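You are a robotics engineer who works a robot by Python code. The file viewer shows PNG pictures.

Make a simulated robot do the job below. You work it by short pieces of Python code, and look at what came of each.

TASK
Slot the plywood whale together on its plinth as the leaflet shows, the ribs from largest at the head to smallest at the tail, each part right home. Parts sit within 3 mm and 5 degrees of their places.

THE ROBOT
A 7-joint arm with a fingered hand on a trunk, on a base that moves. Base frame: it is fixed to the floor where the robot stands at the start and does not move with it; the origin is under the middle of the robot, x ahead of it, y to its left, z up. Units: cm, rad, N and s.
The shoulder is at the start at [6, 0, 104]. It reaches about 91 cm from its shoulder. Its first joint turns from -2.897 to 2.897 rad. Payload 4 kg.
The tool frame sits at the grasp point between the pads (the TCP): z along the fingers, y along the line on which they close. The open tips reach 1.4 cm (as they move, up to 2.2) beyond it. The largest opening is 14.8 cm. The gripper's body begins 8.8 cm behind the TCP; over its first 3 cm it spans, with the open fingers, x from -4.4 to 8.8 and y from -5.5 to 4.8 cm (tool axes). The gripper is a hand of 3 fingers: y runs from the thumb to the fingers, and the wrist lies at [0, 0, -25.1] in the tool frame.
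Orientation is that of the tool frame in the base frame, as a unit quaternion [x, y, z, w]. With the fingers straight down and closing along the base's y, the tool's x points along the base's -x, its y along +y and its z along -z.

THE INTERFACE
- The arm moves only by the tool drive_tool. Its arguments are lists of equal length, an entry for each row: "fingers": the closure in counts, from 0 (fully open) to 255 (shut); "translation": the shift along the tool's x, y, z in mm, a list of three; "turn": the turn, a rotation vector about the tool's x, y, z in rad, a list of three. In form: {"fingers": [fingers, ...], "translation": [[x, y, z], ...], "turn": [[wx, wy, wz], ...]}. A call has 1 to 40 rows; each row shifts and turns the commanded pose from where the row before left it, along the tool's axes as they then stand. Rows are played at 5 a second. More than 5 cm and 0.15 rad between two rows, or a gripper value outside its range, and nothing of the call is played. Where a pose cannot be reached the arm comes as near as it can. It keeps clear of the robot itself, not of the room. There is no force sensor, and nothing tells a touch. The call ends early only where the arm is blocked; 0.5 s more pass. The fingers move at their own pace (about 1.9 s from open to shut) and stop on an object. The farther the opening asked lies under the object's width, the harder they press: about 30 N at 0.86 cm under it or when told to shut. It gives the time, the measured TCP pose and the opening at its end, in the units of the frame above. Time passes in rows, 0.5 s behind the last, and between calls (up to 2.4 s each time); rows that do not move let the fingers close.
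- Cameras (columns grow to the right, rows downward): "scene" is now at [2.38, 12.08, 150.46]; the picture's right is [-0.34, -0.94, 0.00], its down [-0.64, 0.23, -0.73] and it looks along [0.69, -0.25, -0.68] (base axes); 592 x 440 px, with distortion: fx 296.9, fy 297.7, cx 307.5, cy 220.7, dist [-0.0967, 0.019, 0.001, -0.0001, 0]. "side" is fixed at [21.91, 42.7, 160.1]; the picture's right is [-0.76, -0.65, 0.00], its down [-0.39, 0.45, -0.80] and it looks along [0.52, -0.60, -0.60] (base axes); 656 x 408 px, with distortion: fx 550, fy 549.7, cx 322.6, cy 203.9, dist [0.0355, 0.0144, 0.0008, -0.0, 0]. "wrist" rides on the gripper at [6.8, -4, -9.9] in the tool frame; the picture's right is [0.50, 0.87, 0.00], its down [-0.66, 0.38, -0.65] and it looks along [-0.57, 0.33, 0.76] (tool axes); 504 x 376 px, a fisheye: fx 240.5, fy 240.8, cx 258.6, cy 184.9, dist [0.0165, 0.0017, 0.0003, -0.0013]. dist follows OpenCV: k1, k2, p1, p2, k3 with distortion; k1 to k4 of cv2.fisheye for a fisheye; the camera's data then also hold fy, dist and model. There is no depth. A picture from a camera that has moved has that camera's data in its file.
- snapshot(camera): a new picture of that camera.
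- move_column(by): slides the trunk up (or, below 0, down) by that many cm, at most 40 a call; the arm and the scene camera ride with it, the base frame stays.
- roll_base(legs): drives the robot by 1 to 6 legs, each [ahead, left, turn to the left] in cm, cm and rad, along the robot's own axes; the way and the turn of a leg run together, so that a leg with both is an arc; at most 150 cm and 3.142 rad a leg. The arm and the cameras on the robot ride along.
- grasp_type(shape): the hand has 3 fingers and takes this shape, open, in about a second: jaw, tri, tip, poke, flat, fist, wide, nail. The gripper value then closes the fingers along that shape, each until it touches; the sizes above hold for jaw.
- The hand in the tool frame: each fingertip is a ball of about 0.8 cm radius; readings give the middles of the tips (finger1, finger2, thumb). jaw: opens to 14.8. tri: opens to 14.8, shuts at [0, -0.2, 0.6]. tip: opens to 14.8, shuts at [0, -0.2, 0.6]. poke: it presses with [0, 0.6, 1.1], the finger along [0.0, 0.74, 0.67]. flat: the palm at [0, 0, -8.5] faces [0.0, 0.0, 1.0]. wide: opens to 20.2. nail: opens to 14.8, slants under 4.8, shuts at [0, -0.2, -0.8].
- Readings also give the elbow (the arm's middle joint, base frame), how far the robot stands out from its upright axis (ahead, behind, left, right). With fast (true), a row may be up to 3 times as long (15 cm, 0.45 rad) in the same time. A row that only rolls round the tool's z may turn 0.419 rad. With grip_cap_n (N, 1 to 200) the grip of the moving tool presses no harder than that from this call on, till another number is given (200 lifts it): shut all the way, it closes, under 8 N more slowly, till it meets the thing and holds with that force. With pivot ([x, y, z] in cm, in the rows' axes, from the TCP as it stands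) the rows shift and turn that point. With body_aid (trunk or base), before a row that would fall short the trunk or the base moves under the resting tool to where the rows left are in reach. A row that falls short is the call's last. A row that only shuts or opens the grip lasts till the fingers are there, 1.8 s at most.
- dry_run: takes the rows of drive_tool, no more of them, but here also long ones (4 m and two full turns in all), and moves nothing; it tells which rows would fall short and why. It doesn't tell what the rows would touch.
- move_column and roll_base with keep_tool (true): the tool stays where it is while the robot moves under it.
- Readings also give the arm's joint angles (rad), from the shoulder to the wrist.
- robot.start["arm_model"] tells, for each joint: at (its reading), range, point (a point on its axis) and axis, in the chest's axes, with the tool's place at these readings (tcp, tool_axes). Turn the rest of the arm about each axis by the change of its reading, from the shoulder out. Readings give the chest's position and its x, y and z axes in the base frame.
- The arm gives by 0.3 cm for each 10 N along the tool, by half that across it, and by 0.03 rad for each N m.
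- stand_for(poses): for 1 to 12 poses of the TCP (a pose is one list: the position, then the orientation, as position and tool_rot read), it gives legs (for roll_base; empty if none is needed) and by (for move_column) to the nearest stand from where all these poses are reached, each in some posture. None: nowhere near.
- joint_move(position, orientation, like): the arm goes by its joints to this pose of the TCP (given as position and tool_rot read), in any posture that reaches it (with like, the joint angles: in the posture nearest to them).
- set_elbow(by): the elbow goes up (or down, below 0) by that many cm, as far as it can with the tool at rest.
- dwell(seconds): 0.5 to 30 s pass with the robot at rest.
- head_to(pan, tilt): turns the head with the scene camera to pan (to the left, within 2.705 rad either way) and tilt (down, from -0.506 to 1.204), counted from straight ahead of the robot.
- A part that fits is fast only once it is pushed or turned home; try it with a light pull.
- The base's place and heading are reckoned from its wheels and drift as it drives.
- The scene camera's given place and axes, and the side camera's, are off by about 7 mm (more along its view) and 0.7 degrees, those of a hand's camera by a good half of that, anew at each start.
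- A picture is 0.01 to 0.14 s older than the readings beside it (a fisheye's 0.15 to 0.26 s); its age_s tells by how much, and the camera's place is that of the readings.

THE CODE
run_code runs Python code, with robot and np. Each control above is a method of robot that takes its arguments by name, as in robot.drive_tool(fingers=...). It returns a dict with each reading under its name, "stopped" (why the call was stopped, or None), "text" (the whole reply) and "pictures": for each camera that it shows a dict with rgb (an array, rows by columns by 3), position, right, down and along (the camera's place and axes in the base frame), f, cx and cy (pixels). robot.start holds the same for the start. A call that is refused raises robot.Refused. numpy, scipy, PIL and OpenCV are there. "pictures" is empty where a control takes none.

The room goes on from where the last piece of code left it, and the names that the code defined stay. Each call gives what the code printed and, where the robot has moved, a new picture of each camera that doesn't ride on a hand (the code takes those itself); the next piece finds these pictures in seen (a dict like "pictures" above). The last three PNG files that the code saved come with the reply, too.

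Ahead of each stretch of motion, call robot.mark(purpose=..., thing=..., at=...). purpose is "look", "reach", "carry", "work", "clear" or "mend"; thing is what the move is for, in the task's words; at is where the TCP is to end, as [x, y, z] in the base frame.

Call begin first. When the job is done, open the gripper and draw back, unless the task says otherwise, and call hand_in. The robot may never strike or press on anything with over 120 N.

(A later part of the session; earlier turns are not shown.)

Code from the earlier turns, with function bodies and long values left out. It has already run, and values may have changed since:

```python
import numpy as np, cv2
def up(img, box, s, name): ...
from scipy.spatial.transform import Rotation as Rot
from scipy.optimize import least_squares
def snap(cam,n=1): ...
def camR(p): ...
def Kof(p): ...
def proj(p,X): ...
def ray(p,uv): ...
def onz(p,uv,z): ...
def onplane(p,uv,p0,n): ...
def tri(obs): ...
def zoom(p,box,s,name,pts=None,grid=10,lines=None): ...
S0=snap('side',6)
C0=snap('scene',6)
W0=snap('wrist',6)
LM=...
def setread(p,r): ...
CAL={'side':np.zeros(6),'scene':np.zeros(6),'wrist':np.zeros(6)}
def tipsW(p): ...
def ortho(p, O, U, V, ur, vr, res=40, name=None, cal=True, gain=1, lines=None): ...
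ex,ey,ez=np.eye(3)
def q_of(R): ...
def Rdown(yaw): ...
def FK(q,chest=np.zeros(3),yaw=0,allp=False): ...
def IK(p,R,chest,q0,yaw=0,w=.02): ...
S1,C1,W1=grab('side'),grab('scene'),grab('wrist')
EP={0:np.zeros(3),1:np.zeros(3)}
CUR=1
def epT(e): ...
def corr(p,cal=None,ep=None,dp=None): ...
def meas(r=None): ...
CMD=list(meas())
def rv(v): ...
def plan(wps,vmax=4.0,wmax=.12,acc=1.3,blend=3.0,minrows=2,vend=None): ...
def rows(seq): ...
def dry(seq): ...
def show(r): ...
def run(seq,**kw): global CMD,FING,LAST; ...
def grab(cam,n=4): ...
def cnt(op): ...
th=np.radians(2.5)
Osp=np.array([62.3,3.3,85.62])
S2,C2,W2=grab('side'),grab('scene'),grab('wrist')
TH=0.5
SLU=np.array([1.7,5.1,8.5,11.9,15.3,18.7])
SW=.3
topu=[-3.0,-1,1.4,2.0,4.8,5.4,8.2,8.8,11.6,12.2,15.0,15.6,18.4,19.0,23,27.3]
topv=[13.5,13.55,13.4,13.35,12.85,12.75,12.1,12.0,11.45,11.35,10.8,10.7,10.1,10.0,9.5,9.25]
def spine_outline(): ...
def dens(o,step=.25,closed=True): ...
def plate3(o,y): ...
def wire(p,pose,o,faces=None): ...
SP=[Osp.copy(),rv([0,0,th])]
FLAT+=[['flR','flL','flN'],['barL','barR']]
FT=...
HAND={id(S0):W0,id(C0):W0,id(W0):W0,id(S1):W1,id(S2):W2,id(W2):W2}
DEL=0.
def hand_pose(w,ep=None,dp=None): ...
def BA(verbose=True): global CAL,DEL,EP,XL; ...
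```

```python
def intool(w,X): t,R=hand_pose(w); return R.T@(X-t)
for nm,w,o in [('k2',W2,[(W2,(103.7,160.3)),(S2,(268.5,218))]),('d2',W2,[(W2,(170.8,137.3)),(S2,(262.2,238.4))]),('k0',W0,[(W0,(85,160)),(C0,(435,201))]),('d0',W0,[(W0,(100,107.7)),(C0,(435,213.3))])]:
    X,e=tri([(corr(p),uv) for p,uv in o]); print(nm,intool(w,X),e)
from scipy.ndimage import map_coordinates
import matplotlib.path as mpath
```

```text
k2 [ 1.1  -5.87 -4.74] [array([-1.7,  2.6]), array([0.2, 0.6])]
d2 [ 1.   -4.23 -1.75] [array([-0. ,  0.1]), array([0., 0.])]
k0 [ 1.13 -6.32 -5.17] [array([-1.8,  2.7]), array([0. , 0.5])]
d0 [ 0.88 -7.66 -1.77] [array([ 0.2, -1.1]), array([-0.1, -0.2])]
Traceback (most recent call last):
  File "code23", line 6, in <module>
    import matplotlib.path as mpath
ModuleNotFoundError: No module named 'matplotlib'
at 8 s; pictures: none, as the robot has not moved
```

```python
FT=[(p,i,uv,(.35 if sl else -.2),s) for p,i,uv,sl,s in FT]; BA(False)
HR=[0.8,3.44,8.25]; HK=[(4.9,-4.3),(5.9,-4.7),(6.3,-5.1)]; HD=[(2.2,-1.5),(4.23,-1.75),(7.66,-1.77)]
def hand_spheres(tips):
    S=[]
    for tp in tips:
        r=np.hypot(*tp[:2]); d=tp[:2]/r
        J=[(3.6,-9.3),[np.interp(r,HR,[k[j] for k in HK]) for j in (0,1)],[np.interp(r,HR,[k[j] for k in HD]) for j in (0,1)],(r,tp[2]-.2)]
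        J=[np.r_[d*a,b] for a,b in J]
        for a,b,ra in zip(J[:-1],J[1:],(1.05,1.05,1.05)):
            for t in np.linspace(0,1,10): S.append(np.r_[a+(b-a)*t,ra])
        S.append(np.r_[J[1],1.5]); S.append(np.r_[J[2],1.25])
    return np.array(S)
def hand_occ(p,X,margin=.1):
    if p['name']=='wrist': t,R=hand_pose(p); S=hand_spheres(p['tips'])
    else:
        Rz,tt=epT(EP[p['ep']]); t,R=Rz@p['tcp']+tt,Rz@p['Rt']; S=np.r_[hand_spheres(p['tips']),[[0,0,z,5.3] for z in (-12,-16,-20,-25)],[[7,-4.1,-10.5,2.2]]]; margin+=.3
    C=S[:,:3]@R.T+t; o=corr(p)['position']; d=X-o; L=np.linalg.norm(d,axis=1); d=d/L[:,None]
    a=d@(C-o).T; perp2=((C-o)**2).sum(1)[None]-a*a
    return ((perp2<(S[:,3]+margin)**2)&(a>0)&(a<L[:,None]+.6)).any(1)
def inpoly(o,P):
    c=np.array(o,np.float32); return np.array([cv2.pointPolygonTest(c,(float(a),float(b)),False)>0 for a,b in P])
def samples(o,step,skip=.12):
    o=np.array(o,float); A=.5*np.sum(o[:,0]*np.roll(o[:,1],-1)-o[:,1]*np.roll(o[:,0],-1)); out=[]
    for i in range(len(o)):
        a,b=o[i],o[(i+1)%len(o)]; L=np.linalg.norm(b-a); n=max(1,int(round(L/step)))
        for t in (np.arange(n)+.5)/n: out.append((i,t))
    return np.array([i for i,t in out]),np.array([t for i,t in out]),np.sign(A)
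def sample_pts(o,I,T,sg):
    o=np.array(o,float); a,b=o[I],o[(I+1)%len(o)]; tg=(b-a)/np.linalg.norm(b-a,axis=1)[:,None]
    return a+(b-a)*T[:,None],tg,sg*np.c_[tg[:,1],-tg[:,0]]
def ray_plate(o_cam,X,pose,o,th=None):
    t,R=pose; c=(o_cam-t)@R; x=(X-t)@R; hit=np.zeros(len(X),bool)
    for y in (-TH/2,TH/2):
        s=(y-c[1])/(x[:,1]-c[1]+1e-12); P=c+(x-c)*s[:,None]; ok=(s>0)&(s<1-1e-4); hit[ok]|=inpoly(o,P[ok][:,[0,2]])
    return hit
def isface(c,kind):
    r,g,b=c.T+1
    if kind=='wood': return (r>g*1.03)&(g>b*1.13)&(r<g*1.5)&(r>38)
    if kind=='blue': return (b>r*1.8)&(b>g*1.2)
    return (c.min(1)>70)&(c.max(1)<1.35*c.min(1))
def find_edges(p,pose,o,rng=3,step=.3,kind='wood',occl=(),keep=None,back=True,thr=4):
    q=corr(p); t,R=pose; c=(q['position']-t)@R; side=np.sign(c[1]); I,T,sg=samples(o,step); P,tg,nr=sample_pts(o,I,T,sg)
    img=p['rgbf']; H,W=img.shape[:2]; out=[]
    wall=np.einsum('ij,ij->i',nr,c[[0,2]]-P)>0
    for s in ((side,-side) if back else (side,)):
        X=plate3(P,s*TH/2)@R.T+t; uv=proj(q,X); tt=proj(q,plate3(P+.01*tg,s*TH/2)@R.T+t)-uv; tt/=np.linalg.norm(tt,axis=1)[:,None]
        n=np.c_[tt[:,1],-tt[:,0]]; dn=proj(q,plate3(P+.01*nr,s*TH/2)@R.T+t)-uv; n*=np.sign((n*dn).sum(1))[:,None]
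        wpx=np.abs(((proj(q,plate3(P,-s*TH/2)@R.T+t)-uv)*n).sum(1))
        ok=(uv[:,0]>6)&(uv[:,0]<W-7)&(uv[:,1]>6)&(uv[:,1]<H-7)&~hand_occ(p,X)
        if keep is not None: ok&=keep(P)
        if s!=side: ok&=wall&(wpx>1.2)&~ray_plate(q['position'],plate3(P+.06*nr,s*TH/2)@R.T+t,pose,o)
        else: ok&=~(wall&(wpx<1.2)&(wpx>.3))
        for ps,oo in occl: ok&=~ray_plate(q['position'],X,ps,oo)
        ds=np.arange(-rng-2,rng+2.01,.25); G=uv[:,None]+ds[None,:,None]*n[:,None]
        prof=np.mean([np.stack([map_coordinates(img[...,k],[G[...,1]+e*tt[:,None,1],G[...,0]+e*tt[:,None,0]],order=1,mode='nearest') for k in range(3)],-1) for e in (-.7,0,.7)],0)
        gr=prof[:,4:]-prof[:,:-4]; dd=ds[2:-2]
        for j in np.where(ok)[0]:
            lum=gr[j]@[.35,.5,.15]
            if s!=side: sc=lum if kind=='wood' else np.linalg.norm(gr[j],axis=1)/1.7
            elif wall[j] and wpx[j]>=1.2 and kind=='wood': sc=-lum
            else: sc=np.linalg.norm(gr[j],axis=1)/1.7
            best=None
            for k in range(4,len(dd)-4):
                if sc[k]>thr and sc[k]>=sc[k-1] and sc[k]>sc[k+1] and abs(dd[k])<=rng:
                    ci=prof[j,max(0,k+2-6)]
                    if s==side and not isface(ci[None],kind)[0]: continue
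                    if s!=side and kind=='wood' and (prof[j,k+2-3]@[.35,.5,.15]>85): continue
                    val=min(sc[k],25)*np.exp(-.5*(dd[k]/rng)**2)
                    if best is None or val>best[0]:
                        w=np.clip(sc[k-3:k+4]-.5*sc[k],0,None); best=(val,(w*dd[k-3:k+4]).sum()/w.sum())
            if best: out.append((I[j],T[j],s,*(uv[j]+best[1]*n[j]),*n[j]))
    return np.array(out).reshape(-1,7),sg
def edge_res(q,pose,o,E,sg,th=None):
    P,_,_=sample_pts(o,E[:,0].astype(int),E[:,1],sg); X=np.c_[P[:,0],E[:,2]*(th or TH)/2,P[:,1]]@pose[1].T+pose[0]
    return ((proj(q,X)-E[:,3:5])*E[:,5:7]).sum(1)
def dpose(pose,x): return [pose[0]+pose[1]@x[:3],pose[1]@rv(x[3:6])]
def fit_plate(pics,pose,ofun,par=(),psig=(),sig=(1,1,1,.1,.1,.1),rngs=(6,4,2.5,1.5),wts=None,kind='wood',occl=(),keep=None,step=.3,verbose=True,link=None,back=True):
    x=np.r_[np.zeros(6),par]; x0=x.copy(); S=np.r_[sig,psig]; link=link or (lambda p,ps:ps)
    for rg in rngs:
        ps=dpose(pose,x); Es=[find_edges(p,link(p,ps),ofun(x[6:]),rg if p['name']=='wrist' else min(rg,2.5),step,kind,occl,keep,back) for p in pics]; Q=[corr(p) for p in pics]
        def f(x):
            ps=dpose(pose,x); o=ofun(x[6:])
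            return np.concatenate([edge_res(q,link(p,ps),o,E,sg)*(wts[i] if wts else 1)/.5 for i,(p,q,(E,sg)) in enumerate(zip(pics,Q,Es)) if len(E)]+[(x-x0)/S])
        s=least_squares(f,x,loss='cauchy',f_scale=max(1,rg/2),x_scale=np.r_[1,1,1,.1,.1,.1,np.ones(len(par))]); x=s.x
    ps=dpose(pose,x); o=ofun(x[6:])
    if verbose:
        cov=np.linalg.inv(s.jac.T@s.jac); sd=np.sqrt(np.diag(cov))
        print('d',x[:3],np.degrees(x[3:6]),'sd',sd[:3],np.degrees(sd[3:6]),'par',x[6:],[(len(E),round(float(np.median(np.abs(edge_res(q,link(p,ps),o,E,sg)))),2)) for p,q,(E,sg) in zip(pics,Q,Es) if len(E)])
    global LASTE; LASTE=Es
    return ps,x[6:]
def desc(ps): return (ps[0].round(2).tolist(),'ypr',Rot.from_matrix(ps[1]).as_euler('ZYX',degrees=True).round(2).tolist())
SP=[XL['eye']*[1,1,0]+[0,0,85.93],rv([0,0,th])]
SP,_=fit_plate([W2,S0,W0,W1],SP,lambda a:spine_outline()); print(desc(SP))
zoom(W2,(170,0,360,240),6,'a.png',lines=wire(W2,SP,spine_outline()),pts=LASTE[0][0][:,3:5])
ortho(S0,SP[0]+SP[1][:,1]*TH/2,SP[1][:,0],SP[1][:,2],(-8,30),(-1,15),40,'b.png',lines=[dens(spine_outline())]);
```

```text
Traceback (most recent call last):
  File "code24", line 94, in <module>
    SP,_=fit_plate([W2,S0,W0,W1],SP,lambda a:spine_outline()); print(desc(SP))
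         ~~~~~~~~~^^^^^^^^^^^^^^^^^^^^^^^^^^^^^^^^^^^^^^^^^^^
  File "code24", line 81, in fit_plate
    ps=dpose(pose,x); Es=[find_edges(p,link(p,ps),ofun(x[6:]),rg if p['name']=='wrist' else min(rg,2.5),step,kind,occl,keep,back) for p in pics]; Q=[corr(p) for p in pics]
                          ~~~~~~~~~~^^^^^^^^^^^^^^^^^^^^^^^^^^^^^^^^^^^^^^^^^^^^^^^^^^^^^^^^^^^^^^^^^^^^^^^^^^^^^^^^^^^^^^^^^^^^^
  File "code24", line 52, in find_edges
    if s!=side: ok&=wall&(wpx>1.2)&~ray_plate(q['position'],plate3(P+.06*nr,s*TH/2)@R.T+t,pose,o)
                                    ~~~~~~~~~^^^^^^^^^^^^^^^^^^^^^^^^^^^^^^^^^^^^^^^^^^^^^^^^^^^^
  File "code24", line 35, in ray_plate
    s=(y-c[1])/(x[:,1]-c[1]+1e-12); P=c+(x-c)*s[:,None]; ok=(s>0)&(s<1-1e-4); hit[ok]|=inpoly(o,P[ok][:,[0,2]])
                                                                              ^^^^^^^^^^^^^^^^^^^^^^^^^^^^^^^^^
TypeError: ufunc 'bitwise_or' not supported for the input types, and the inputs could not be safely coerced to any supported types according to the casting rule ''safe''
at 8 s; pictures: none, as the robot has not moved
```

```python
def inpoly(o,P):
    c=np.array(o,np.float32); return np.array([cv2.pointPolygonTest(c,(float(a),float(b)),False)>0 for a,b in P],bool)
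SP,_=fit_plate([W2,S0,W0,W1],SP,lambda a:spine_outline()); print(desc(SP))
zoom(W2,(170,0,360,240),6,'a.png',lines=wire(W2,SP,spine_outline()),pts=LASTE[0][0][:,3:5])
ortho(S0,SP[0]+SP[1][:,1]*TH/2,SP[1][:,0],SP[1][:,2],(-8,30),(-1,15),40,'b.png',lines=[dens(spine_outline())]);
```

```text
d [ 0.03 -0.04 -0.03] [-0.07  0.05  0.13] sd [0.01 0.01 0.01] [0.05 0.04 0.02] par [] [(501, 0.29), (655, 0.2), (233, 0.25), (123, 0.24)]
([62.15, 3.58, 85.9], 'ypr', [2.63, 0.05, -0.07])
at 8 s; pictures: a.png, b.png
```

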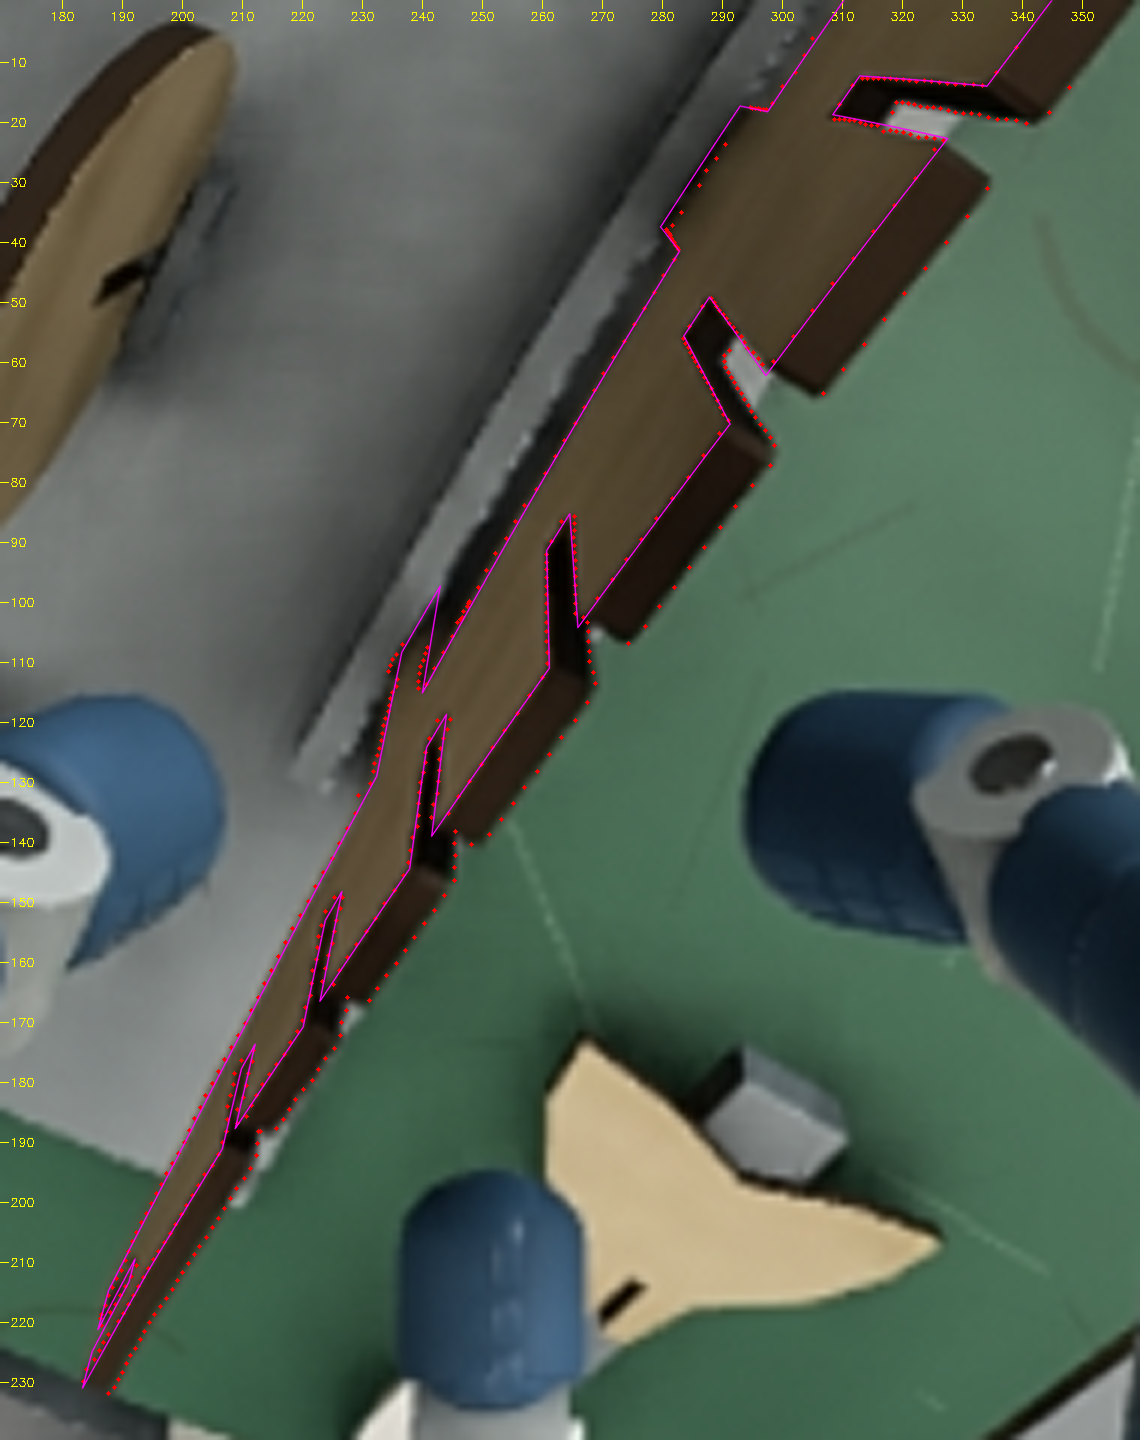

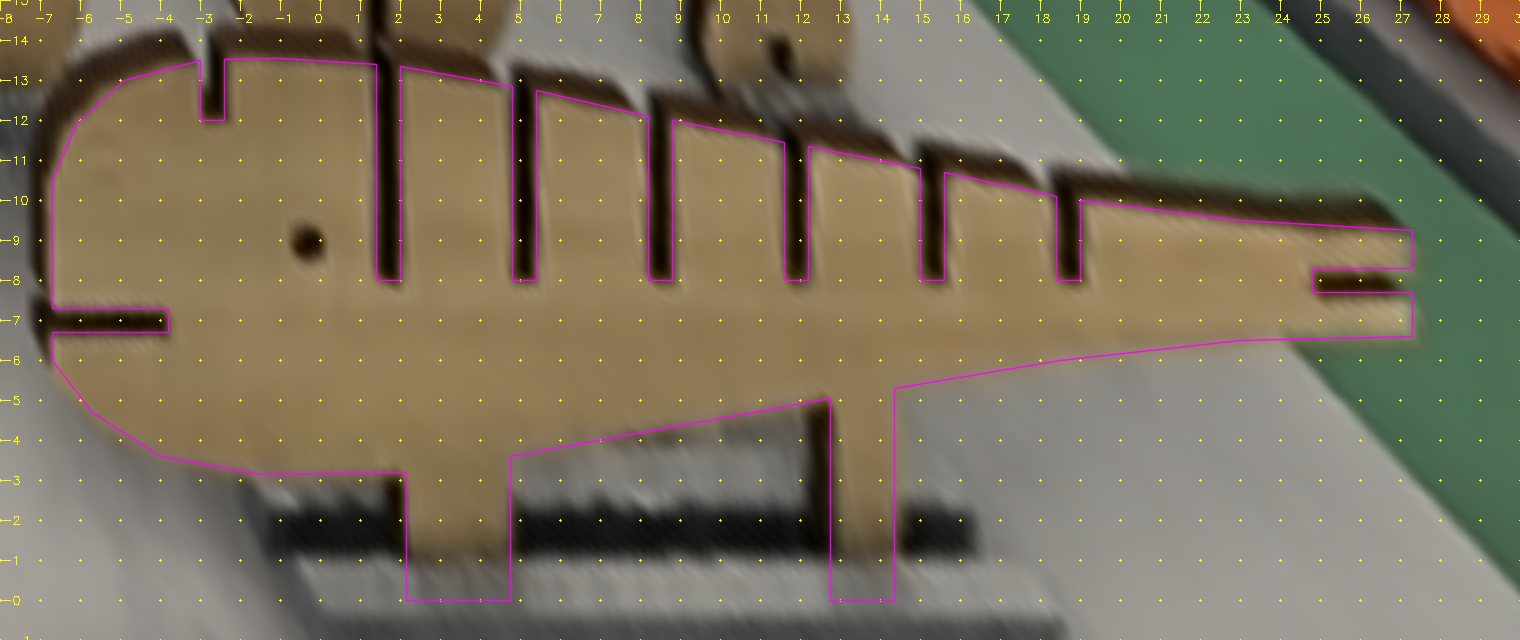

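```python
def to_cmd(w,p,R):
    """command that brings the hand (seen at wrist picture w) to world pose p,R"""
    t,Rh=hand_pose(w); c,Rc=w['cmd']; return c+(p-t),(R@Rh.T)@Rc
RD=np.diag([-1.,1,-1])
gp,gR=SP[0]+SP[1]@[10.2,.35,10.6],SP[1]@RD
p,R=to_cmd(W2,gp,gR); print(p,CMD[0],hand_pose(W2)[0],np.degrees(Rot.from_matrix(R@CMD[1].T).as_rotvec()))
seq=plan([(p,R,cnt(4.0))],vmax=2,acc=.8)
seq+=[(p,R,255)]
run(seq)
S3,W3=grab('side'),grab('wrist')
zoom(W3,(0,0,504,376),3,'a.png',grid=20,pts=proj(corr(W3),tipsW(W3)),lines=wire(W3,SP,spine_outline()))
```

```text
[72.39  4.58 96.7 ] [ 72.57   4.1  102.5 ] [ 72.52   3.93 102.29] [ 0.09 -0.13  0.31]
t 11.5 pos [72.41  4.75 96.67] err [ 0.02  0.17 -0.03] rot err [0.02 0.24 0.06] open 0.62 stopped None
 tips [[0.49, 0.46, 0.53], [-0.62, 0.48, 0.51], [0.04, -1.36, 0.51]] q [-0.81, 0.953, -0.581, 1.14, 0.506, 1.187, -1.374] chest [15.26, -24.6, 114.07]
at 11 s; pictures: scene, side, a.png
```

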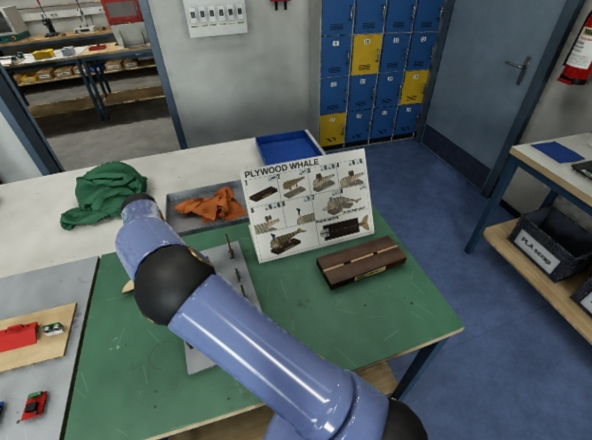

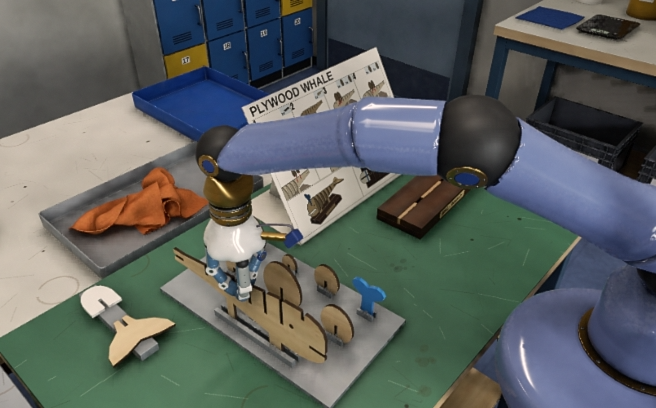

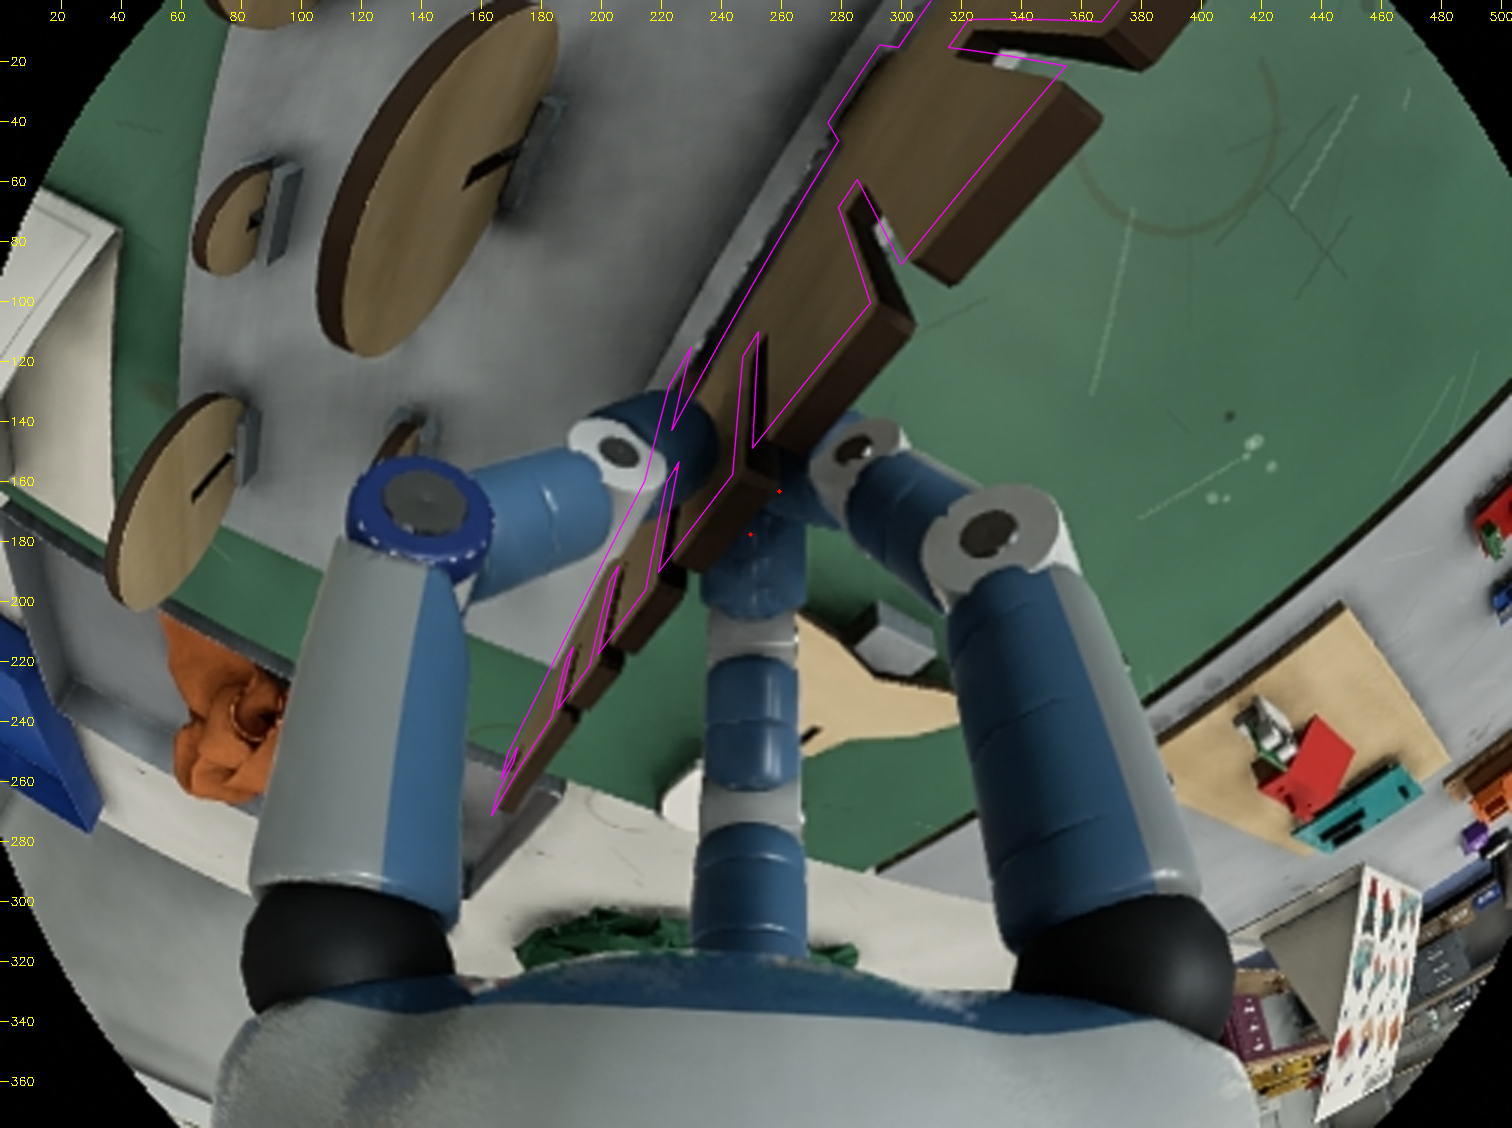

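```python
HK[0]=(4.7,-4.2); HD[0]=(2.2,-1.5); HR[0]=1.0
def rib_outline(a,b,sw=.3,n=40):
    t0=np.arcsin(min(.9,(sw+.1)/a)); ts=np.linspace(t0,2*np.pi-t0,n)
    o=np.c_[a*np.sin(ts),-b*np.cos(ts)]
    return np.r_[o,[[-sw,-b*np.cos(t0)+.1],[-sw,0],[sw,0],[sw,-b*np.cos(t0)+.1]]]
RIB={1:dict(u=8.9,n=-7.6,a=4.25,b=5.35),2:dict(u=24.0,n=-15.2,a=3.75,b=4.65),3:dict(u=-3,n=-7.6,a=3.2,b=4.05),4:dict(u=5.1,n=-15.2,a=2.65,b=3.4),5:dict(u=20.9,n=-7.6,a=2.2,b=2.85),6:dict(u=14,n=-15.2,a=1.7,b=2.15)}
for k,d in RIB.items(): d['pose']=[SP[0]+SP[1]@[d['u'],d['n'],d['b']],SP[1].copy()]
for k,d in RIB.items():
    oc=[(SP,spine_outline())]+[(e['pose'],rib_outline(e['a'],e['b'])) for j,e in RIB.items() if j!=k]
    d['pose'],(d['a'],d['b'])=fit_plate([S0,W2,W1,W0,C1],d['pose'],lambda a:rib_outline(*a),par=(d['a'],d['b']),psig=(.3,.3),sig=(1,1,1,.03,.03,.03),rngs=(4,2.5,2,1.5),occl=oc,keep=lambda P:P[:,1]>-d['b']+1.6,step=.25)
    print(k,desc(d['pose']),(d['pose'][0]-SP[0])@SP[1],d['a'],d['b'])
L=lambda p:sum([wire(p,d['pose'],rib_outline(d['a'],d['b'])) for d in RIB.values()],[])
zoom(S0,(215,200,365,350),8,'a.png',lines=L(S0))
W3['dp']=W2['dp'].copy()
SP3,_=fit_plate([W3],SP,lambda a:spine_outline(),keep=lambda P:P[:,1]>1.5); print(desc(SP3))
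def inhand(w,ps): t,R=hand_pose(w); return [R.T@(ps[0]-t),R.T@ps[1]]
def outhand(w,g): t,R=hand_pose(w); return [t+R@g[0],R@g[1]]
G=inhand(W3,SP3); print(G[0],np.degrees(Rot.from_matrix(G[1]@RD.T).as_rotvec()), 'grip pt',G[1].T@([0,0,.5]-G[0]))
zoom(W3,(0,0,400,280),4,'b.png',lines=wire(W3,SP3,spine_outline())+L(W3))
```

```text
d [ 0.32 -0.34 -0.57] [ 0.12 -1.09  0.23] sd [0.01 0.01 0.04] [0.11 0.38 0.11] par [4.28 5.33] [(160, 0.17), (156, 0.25), (109, 0.23), (159, 0.26), (142, 0.33)]
1 ([71.73, -3.92, 90.68], 'ypr', [2.86, -1.04, 0.05]) [ 9.22 -7.94  4.78] 4.278883389630083 5.329461358160799
d [ 0.23 -0.24 -0.39] [-0.09 -1.23  0.36] sd [0.02 0.01 0.04] [0.23 0.71 0.23] par [3.77 4.65] [(144, 0.15), (86, 0.24), (122, 0.31), (119, 0.25), (65, 0.39)]
2 ([87.07, -10.72, 90.15], 'ypr', [2.99, -1.17, -0.16]) [ 24.23 -15.44   4.26] 3.7676258365223414 4.647840747634732
d [ 0.25 -0.38 -0.37] [-0.04 -1.79  0.23] sd [0.01 0.01 0.05] [0.28 0.95 0.25] par [3.24 4.02] [(113, 0.18), (16, 0.15), (106, 0.26), (91, 0.23)]
3 ([59.78, -4.5, 89.58], 'ypr', [2.87, -1.74, -0.11]) [-2.75 -7.98  3.68] 3.244895579572123 4.018454874133631
d [ 0.15 -0.24 -0.41] [ 0.16 -2.57 -0.22] sd [0.01 0.01 0.07] [0.36 1.27 0.34] par [2.73 3.43] [(98, 0.15), (8, 0.08), (83, 0.23), (88, 0.2), (54, 0.29)]
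4 ([68.1, -11.59, 88.9], 'ypr', [2.42, -2.51, 0.09]) [  5.25 -15.44   2.99] 2.733176873133872 3.4323369108991924
d [ 0.33 -0.34 -0.49] [ 0.93 -0.65  0.14] sd [0.02 0.01 0.07] [0.57 1.61 0.41] par [2.25 2.78] [(82, 0.13), (18, 0.43), (66, 0.16), (65, 0.25), (45, 0.1)]
5 ([83.72, -3.37, 88.25], 'ypr', [2.77, -0.6, 0.86]) [21.23 -7.94  2.36] 2.249411518004841 2.7825654051127575
d [ 0.24 -0.22 -0.38] [-0.24 -0.5   0.94] sd [0.03 0.03 0.07] [0.96 1.72 0.93] par [1.68 2.18] [(46, 0.16), (48, 0.33), (38, 0.24), (33, 0.44), (22, 0.44)]
6 ([77.09, -11.16, 87.67], 'ypr', [3.57, -0.44, -0.31]) [ 14.24 -15.42   1.77] 1.682057233734641 2.176356665066987
d [ 0.06 -0.   -0.18] [-0.52  0.06 -0.13] sd [0.02 0.01 0.02] [0.07 0.09 0.03] par [] [(369, 0.35)]
([62.21, 3.58, 85.72], 'ypr', [2.5, 0.12, -0.59])
[10.26 -0.48 10.98] [0.54 0.05 0.4 ] grip pt [10.25  0.45 10.49]
at 11 s; pictures: a.png, b.png
```

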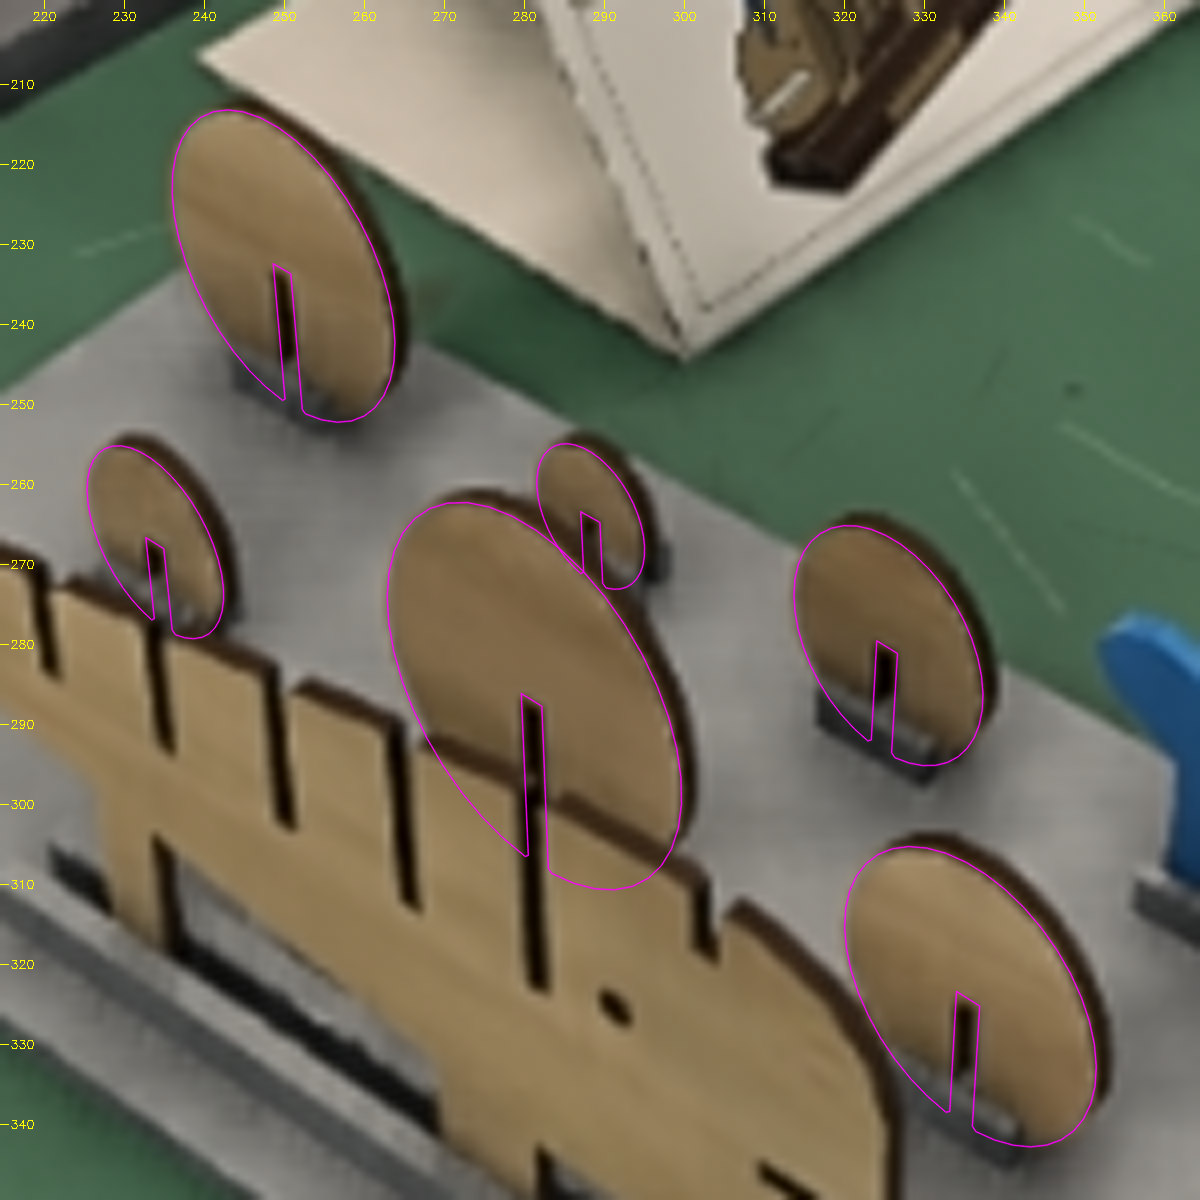

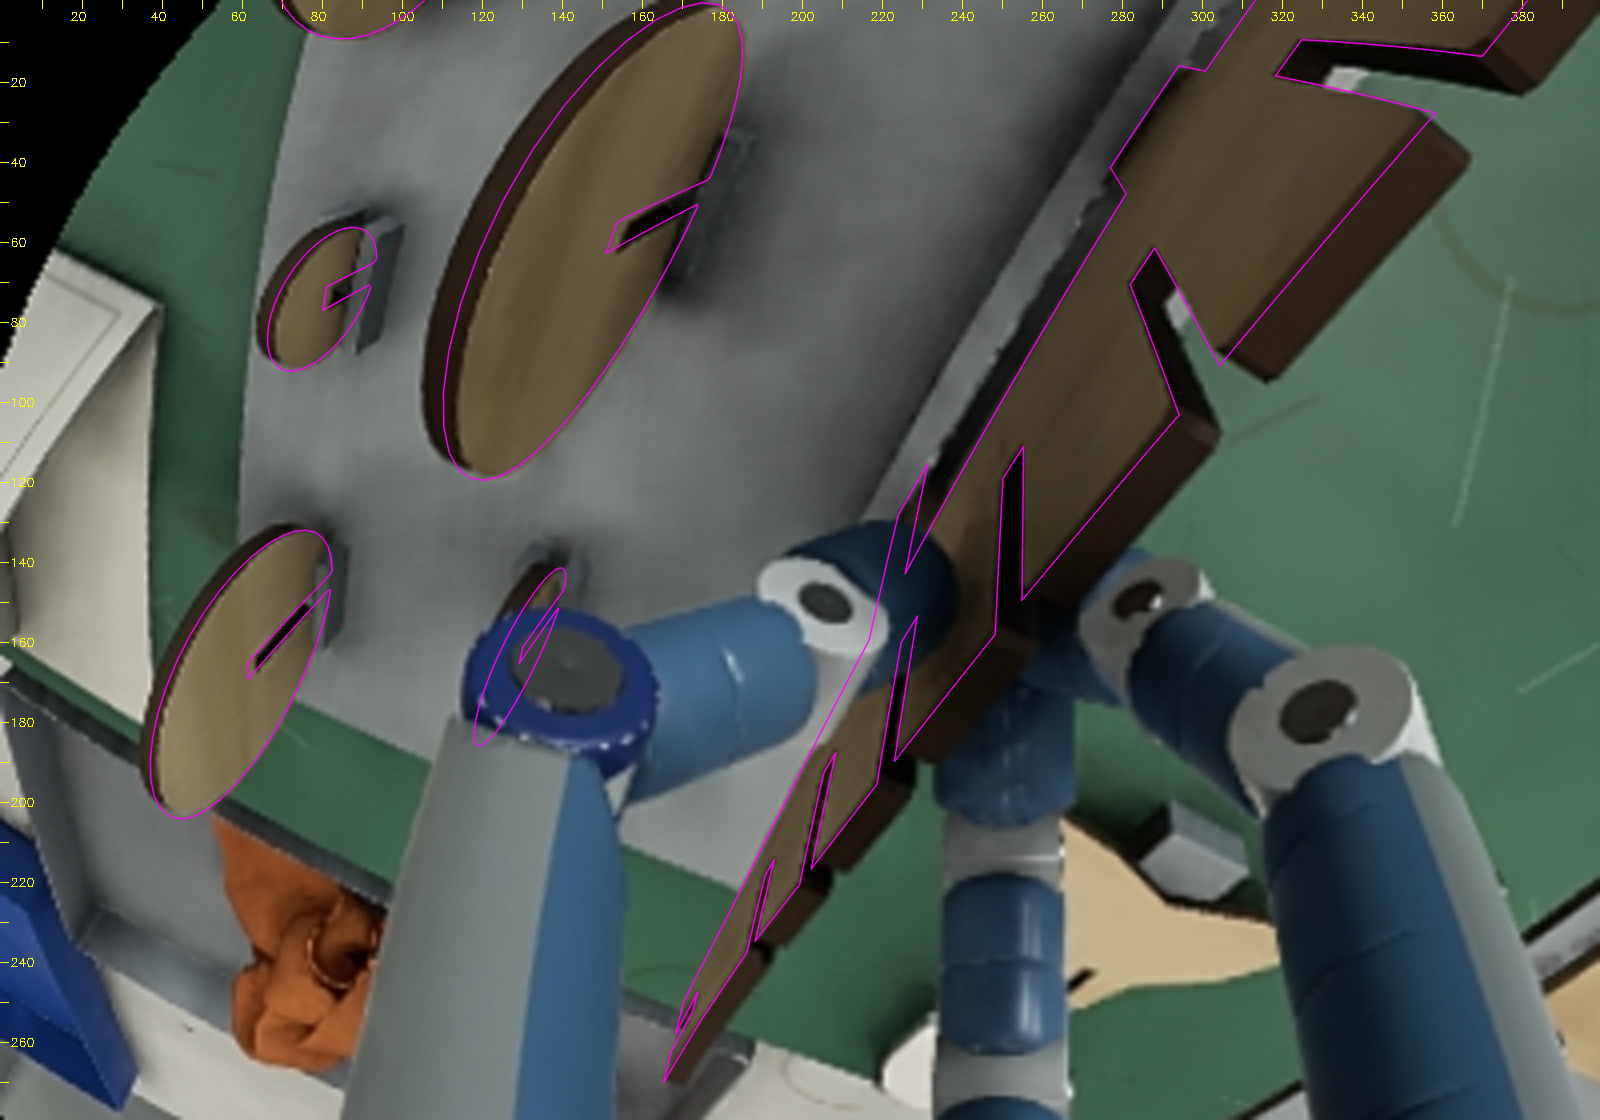

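```python
Up=XL['slotR']-XL['slotF']; Up[2]=0; Up/=np.linalg.norm(Up); yawP=np.arctan2(Up[1],Up[0]); print(np.degrees(yawP), np.degrees(np.arctan2(*(XL['plNRt']-XL['plNLt'])[[1,0]])))
RP=rv([0,0,np.radians(-87.5)]); HOME=[.5*(XL['slotF']+XL['slotR'])-RP@[8.5,0,1.8],RP]; print(desc(HOME))
def hand_for(ps,g): R=ps[1]@g[1].T; return ps[0]-R@g[0],R
hp,hR=hand_for([HOME[0]+[0,0,1.8+3.0],RP],G); print(hp)
p0,R0=CMD
Rm=lambda f:rv(f*Rot.from_matrix(hR@R0.T).as_rotvec())@R0
seq=plan([(p0+[0,0,14.5],R0,255,3),(np.array([69,-16,111.5]),Rm(.45),255,8),(np.array([hp[0]-.3,hp[1]+5,109]),hR,255,6),(hp,hR,255)],vmax=3.5,wmax=.11,acc=.9)
dry(seq)
o3=plate3(dens(spine_outline(),1),0)
def leaf_clear(X):
    O=XL['leafBL']; U=XL['leafBR']-O; Lu=np.linalg.norm(U); U/=Lu; V=XL['leafTL']-O; V-=U*(V@U); Lv=np.linalg.norm(V); V/=Lv
    a=np.clip((X-O)@U,0,Lu); b=np.clip((X-O)@V,0,Lv); return np.linalg.norm(X-O-a[:,None]*U-b[:,None]*V,axis=1).min()
ribpts=np.concatenate([plate3(rib_outline(d['a'],d['b']),0)@d['pose'][1].T+d['pose'][0] for d in RIB.values()])
for p,R,f in seq:
    X=(o3@G[1].T+G[0])@R.T+p; print(p,round(leaf_clear(X),1),round(np.linalg.norm(X[:,None]-ribpts[None],axis=2).min(),1),end=' | ')
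```

```text
-87.88127971797307 -87.40019239476433
([69.26, -40.74, 86.28], 'ypr', [-87.5, 0.0, 0.0])
[ 70.16 -50.96 102.08]
26 rows: every row is in reach
fingertips at the last pose, as now bent (base frame): [[70.5, -50.5, 101.6], [70.6, -51.6, 101.6], [68.9, -51.0, 101.6]]
[72.39  4.58 97.37] 23.3 7.9 | [72.39  4.58 98.89] 23.4 7.9 | [ 72.39   4.58 101.24] 23.4 7.9 | [ 72.39   4.58 104.4 ] 23.6 7.9 | [ 72.39   4.58 107.78] 23.7 8.2 | [ 72.24   3.66 110.89] 22.5 8.3 | [ 71.73   0.59 111.25] 18.0 6.0 | [ 71.22  -2.5  111.3 ] 13.6 4.6 | [ 70.71  -5.59 111.35] 10.0 5.4 | [ 70.2   -8.68 111.39] 8.1 7.4 | [ 69.71 -11.79 111.43] 8.7 8.1 | [ 69.35 -15.02 111.39] 9.8 8.6 | [ 69.16 -18.38 111.25] 10.8 9.1 | [ 69.17 -21.75 111.02] 11.7 9.8 | [ 69.26 -25.11 110.74] 12.5 11.0 | [ 69.36 -28.48 110.46] 13.4 12.8 | [ 69.45 -31.84 110.18] 14.3 13.8 | [ 69.55 -35.2  109.9 ] 15.3 14.8 | [ 69.64 -38.56 109.62] 15.9 16.2 | [ 69.74 -41.92 109.32] 16.0 18.2 | [ 69.85 -45.08 108.27] 15.5 19.9 | [ 69.95 -47.39 106.55] 14.6 21.0 | [ 70.04 -48.94 104.83] 13.6 21.8 | [ 70.1  -49.97 103.45] 12.9 22.3 | [ 70.14 -50.63 102.52] 12.3 22.7 | [ 70.16 -50.96 102.08] 12.1 23.0 |
at 11 s; pictures: scene, side
```

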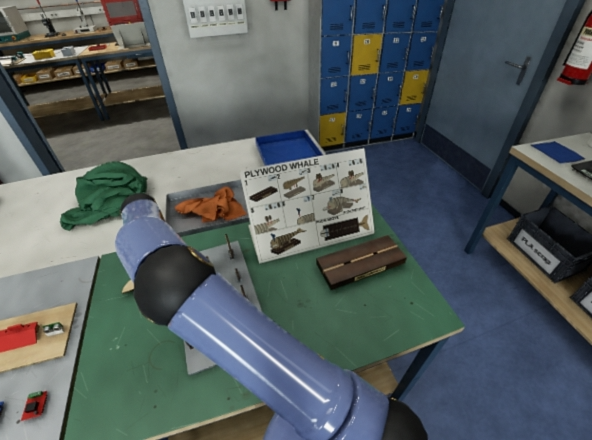

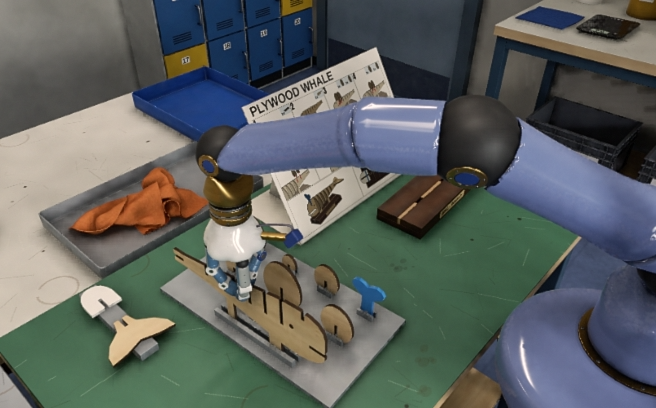

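```python
robot.mark(purpose='carry',thing='whale spine',at=[70.2,-51,97.3])
run(plan([(p0+[0,0,7],R0,255)],vmax=2.5,acc=.8))
S4,C4,W4=grab('side'),grab('scene'),grab('wrist')
ps,_=fit_plate([W4],outhand(W4,G),lambda a:spine_outline()); print(desc(ps)); G4=inhand(W4,ps); print(G4[0],np.degrees(Rot.from_matrix(G4[1]@RD.T).as_rotvec()), 'grip pt',G4[1].T@([0,0,.5]-G4[0]))
zoom(W4,(100,0,400,280),5,'b.png',lines=wire(W4,ps,spine_outline()))
ortho(S4,ps[0]+ps[1][:,1]*TH/2,ps[1][:,0],ps[1][:,2],(-8,30),(-2,15),40,'a.png',lines=[dens(spine_outline())]);
```

```text
t 13.0 pos [ 72.2    4.5  103.77] err [-0.19 -0.08  0.07] rot err [ 0.02  0.13 -0.06] open 0.71 stopped None
 tips [[0.38, 0.45, 0.5], [-0.58, 0.44, 0.36], [0.03, -1.2, 0.48]] q [-0.813, 0.878, -0.621, 1.061, 0.48, 1.333, -1.351] chest [15.26, -24.6, 114.11]
d [ 0.67  0.26 -0.18] [-0.32 -2.97 -0.46] sd [0.01 0.01 0.02] [0.06 0.07 0.03] par [] [(414, 0.3)]
([62.63, 3.83, 92.6], 'ypr', [1.93, -2.92, -0.74])
[ 9.59 -0.23 11.16] [ 0.88 -2.91  0.84] grip pt [10.11  0.21 10.17]
at 13 s; pictures: scene, side, b.png, a.png
```

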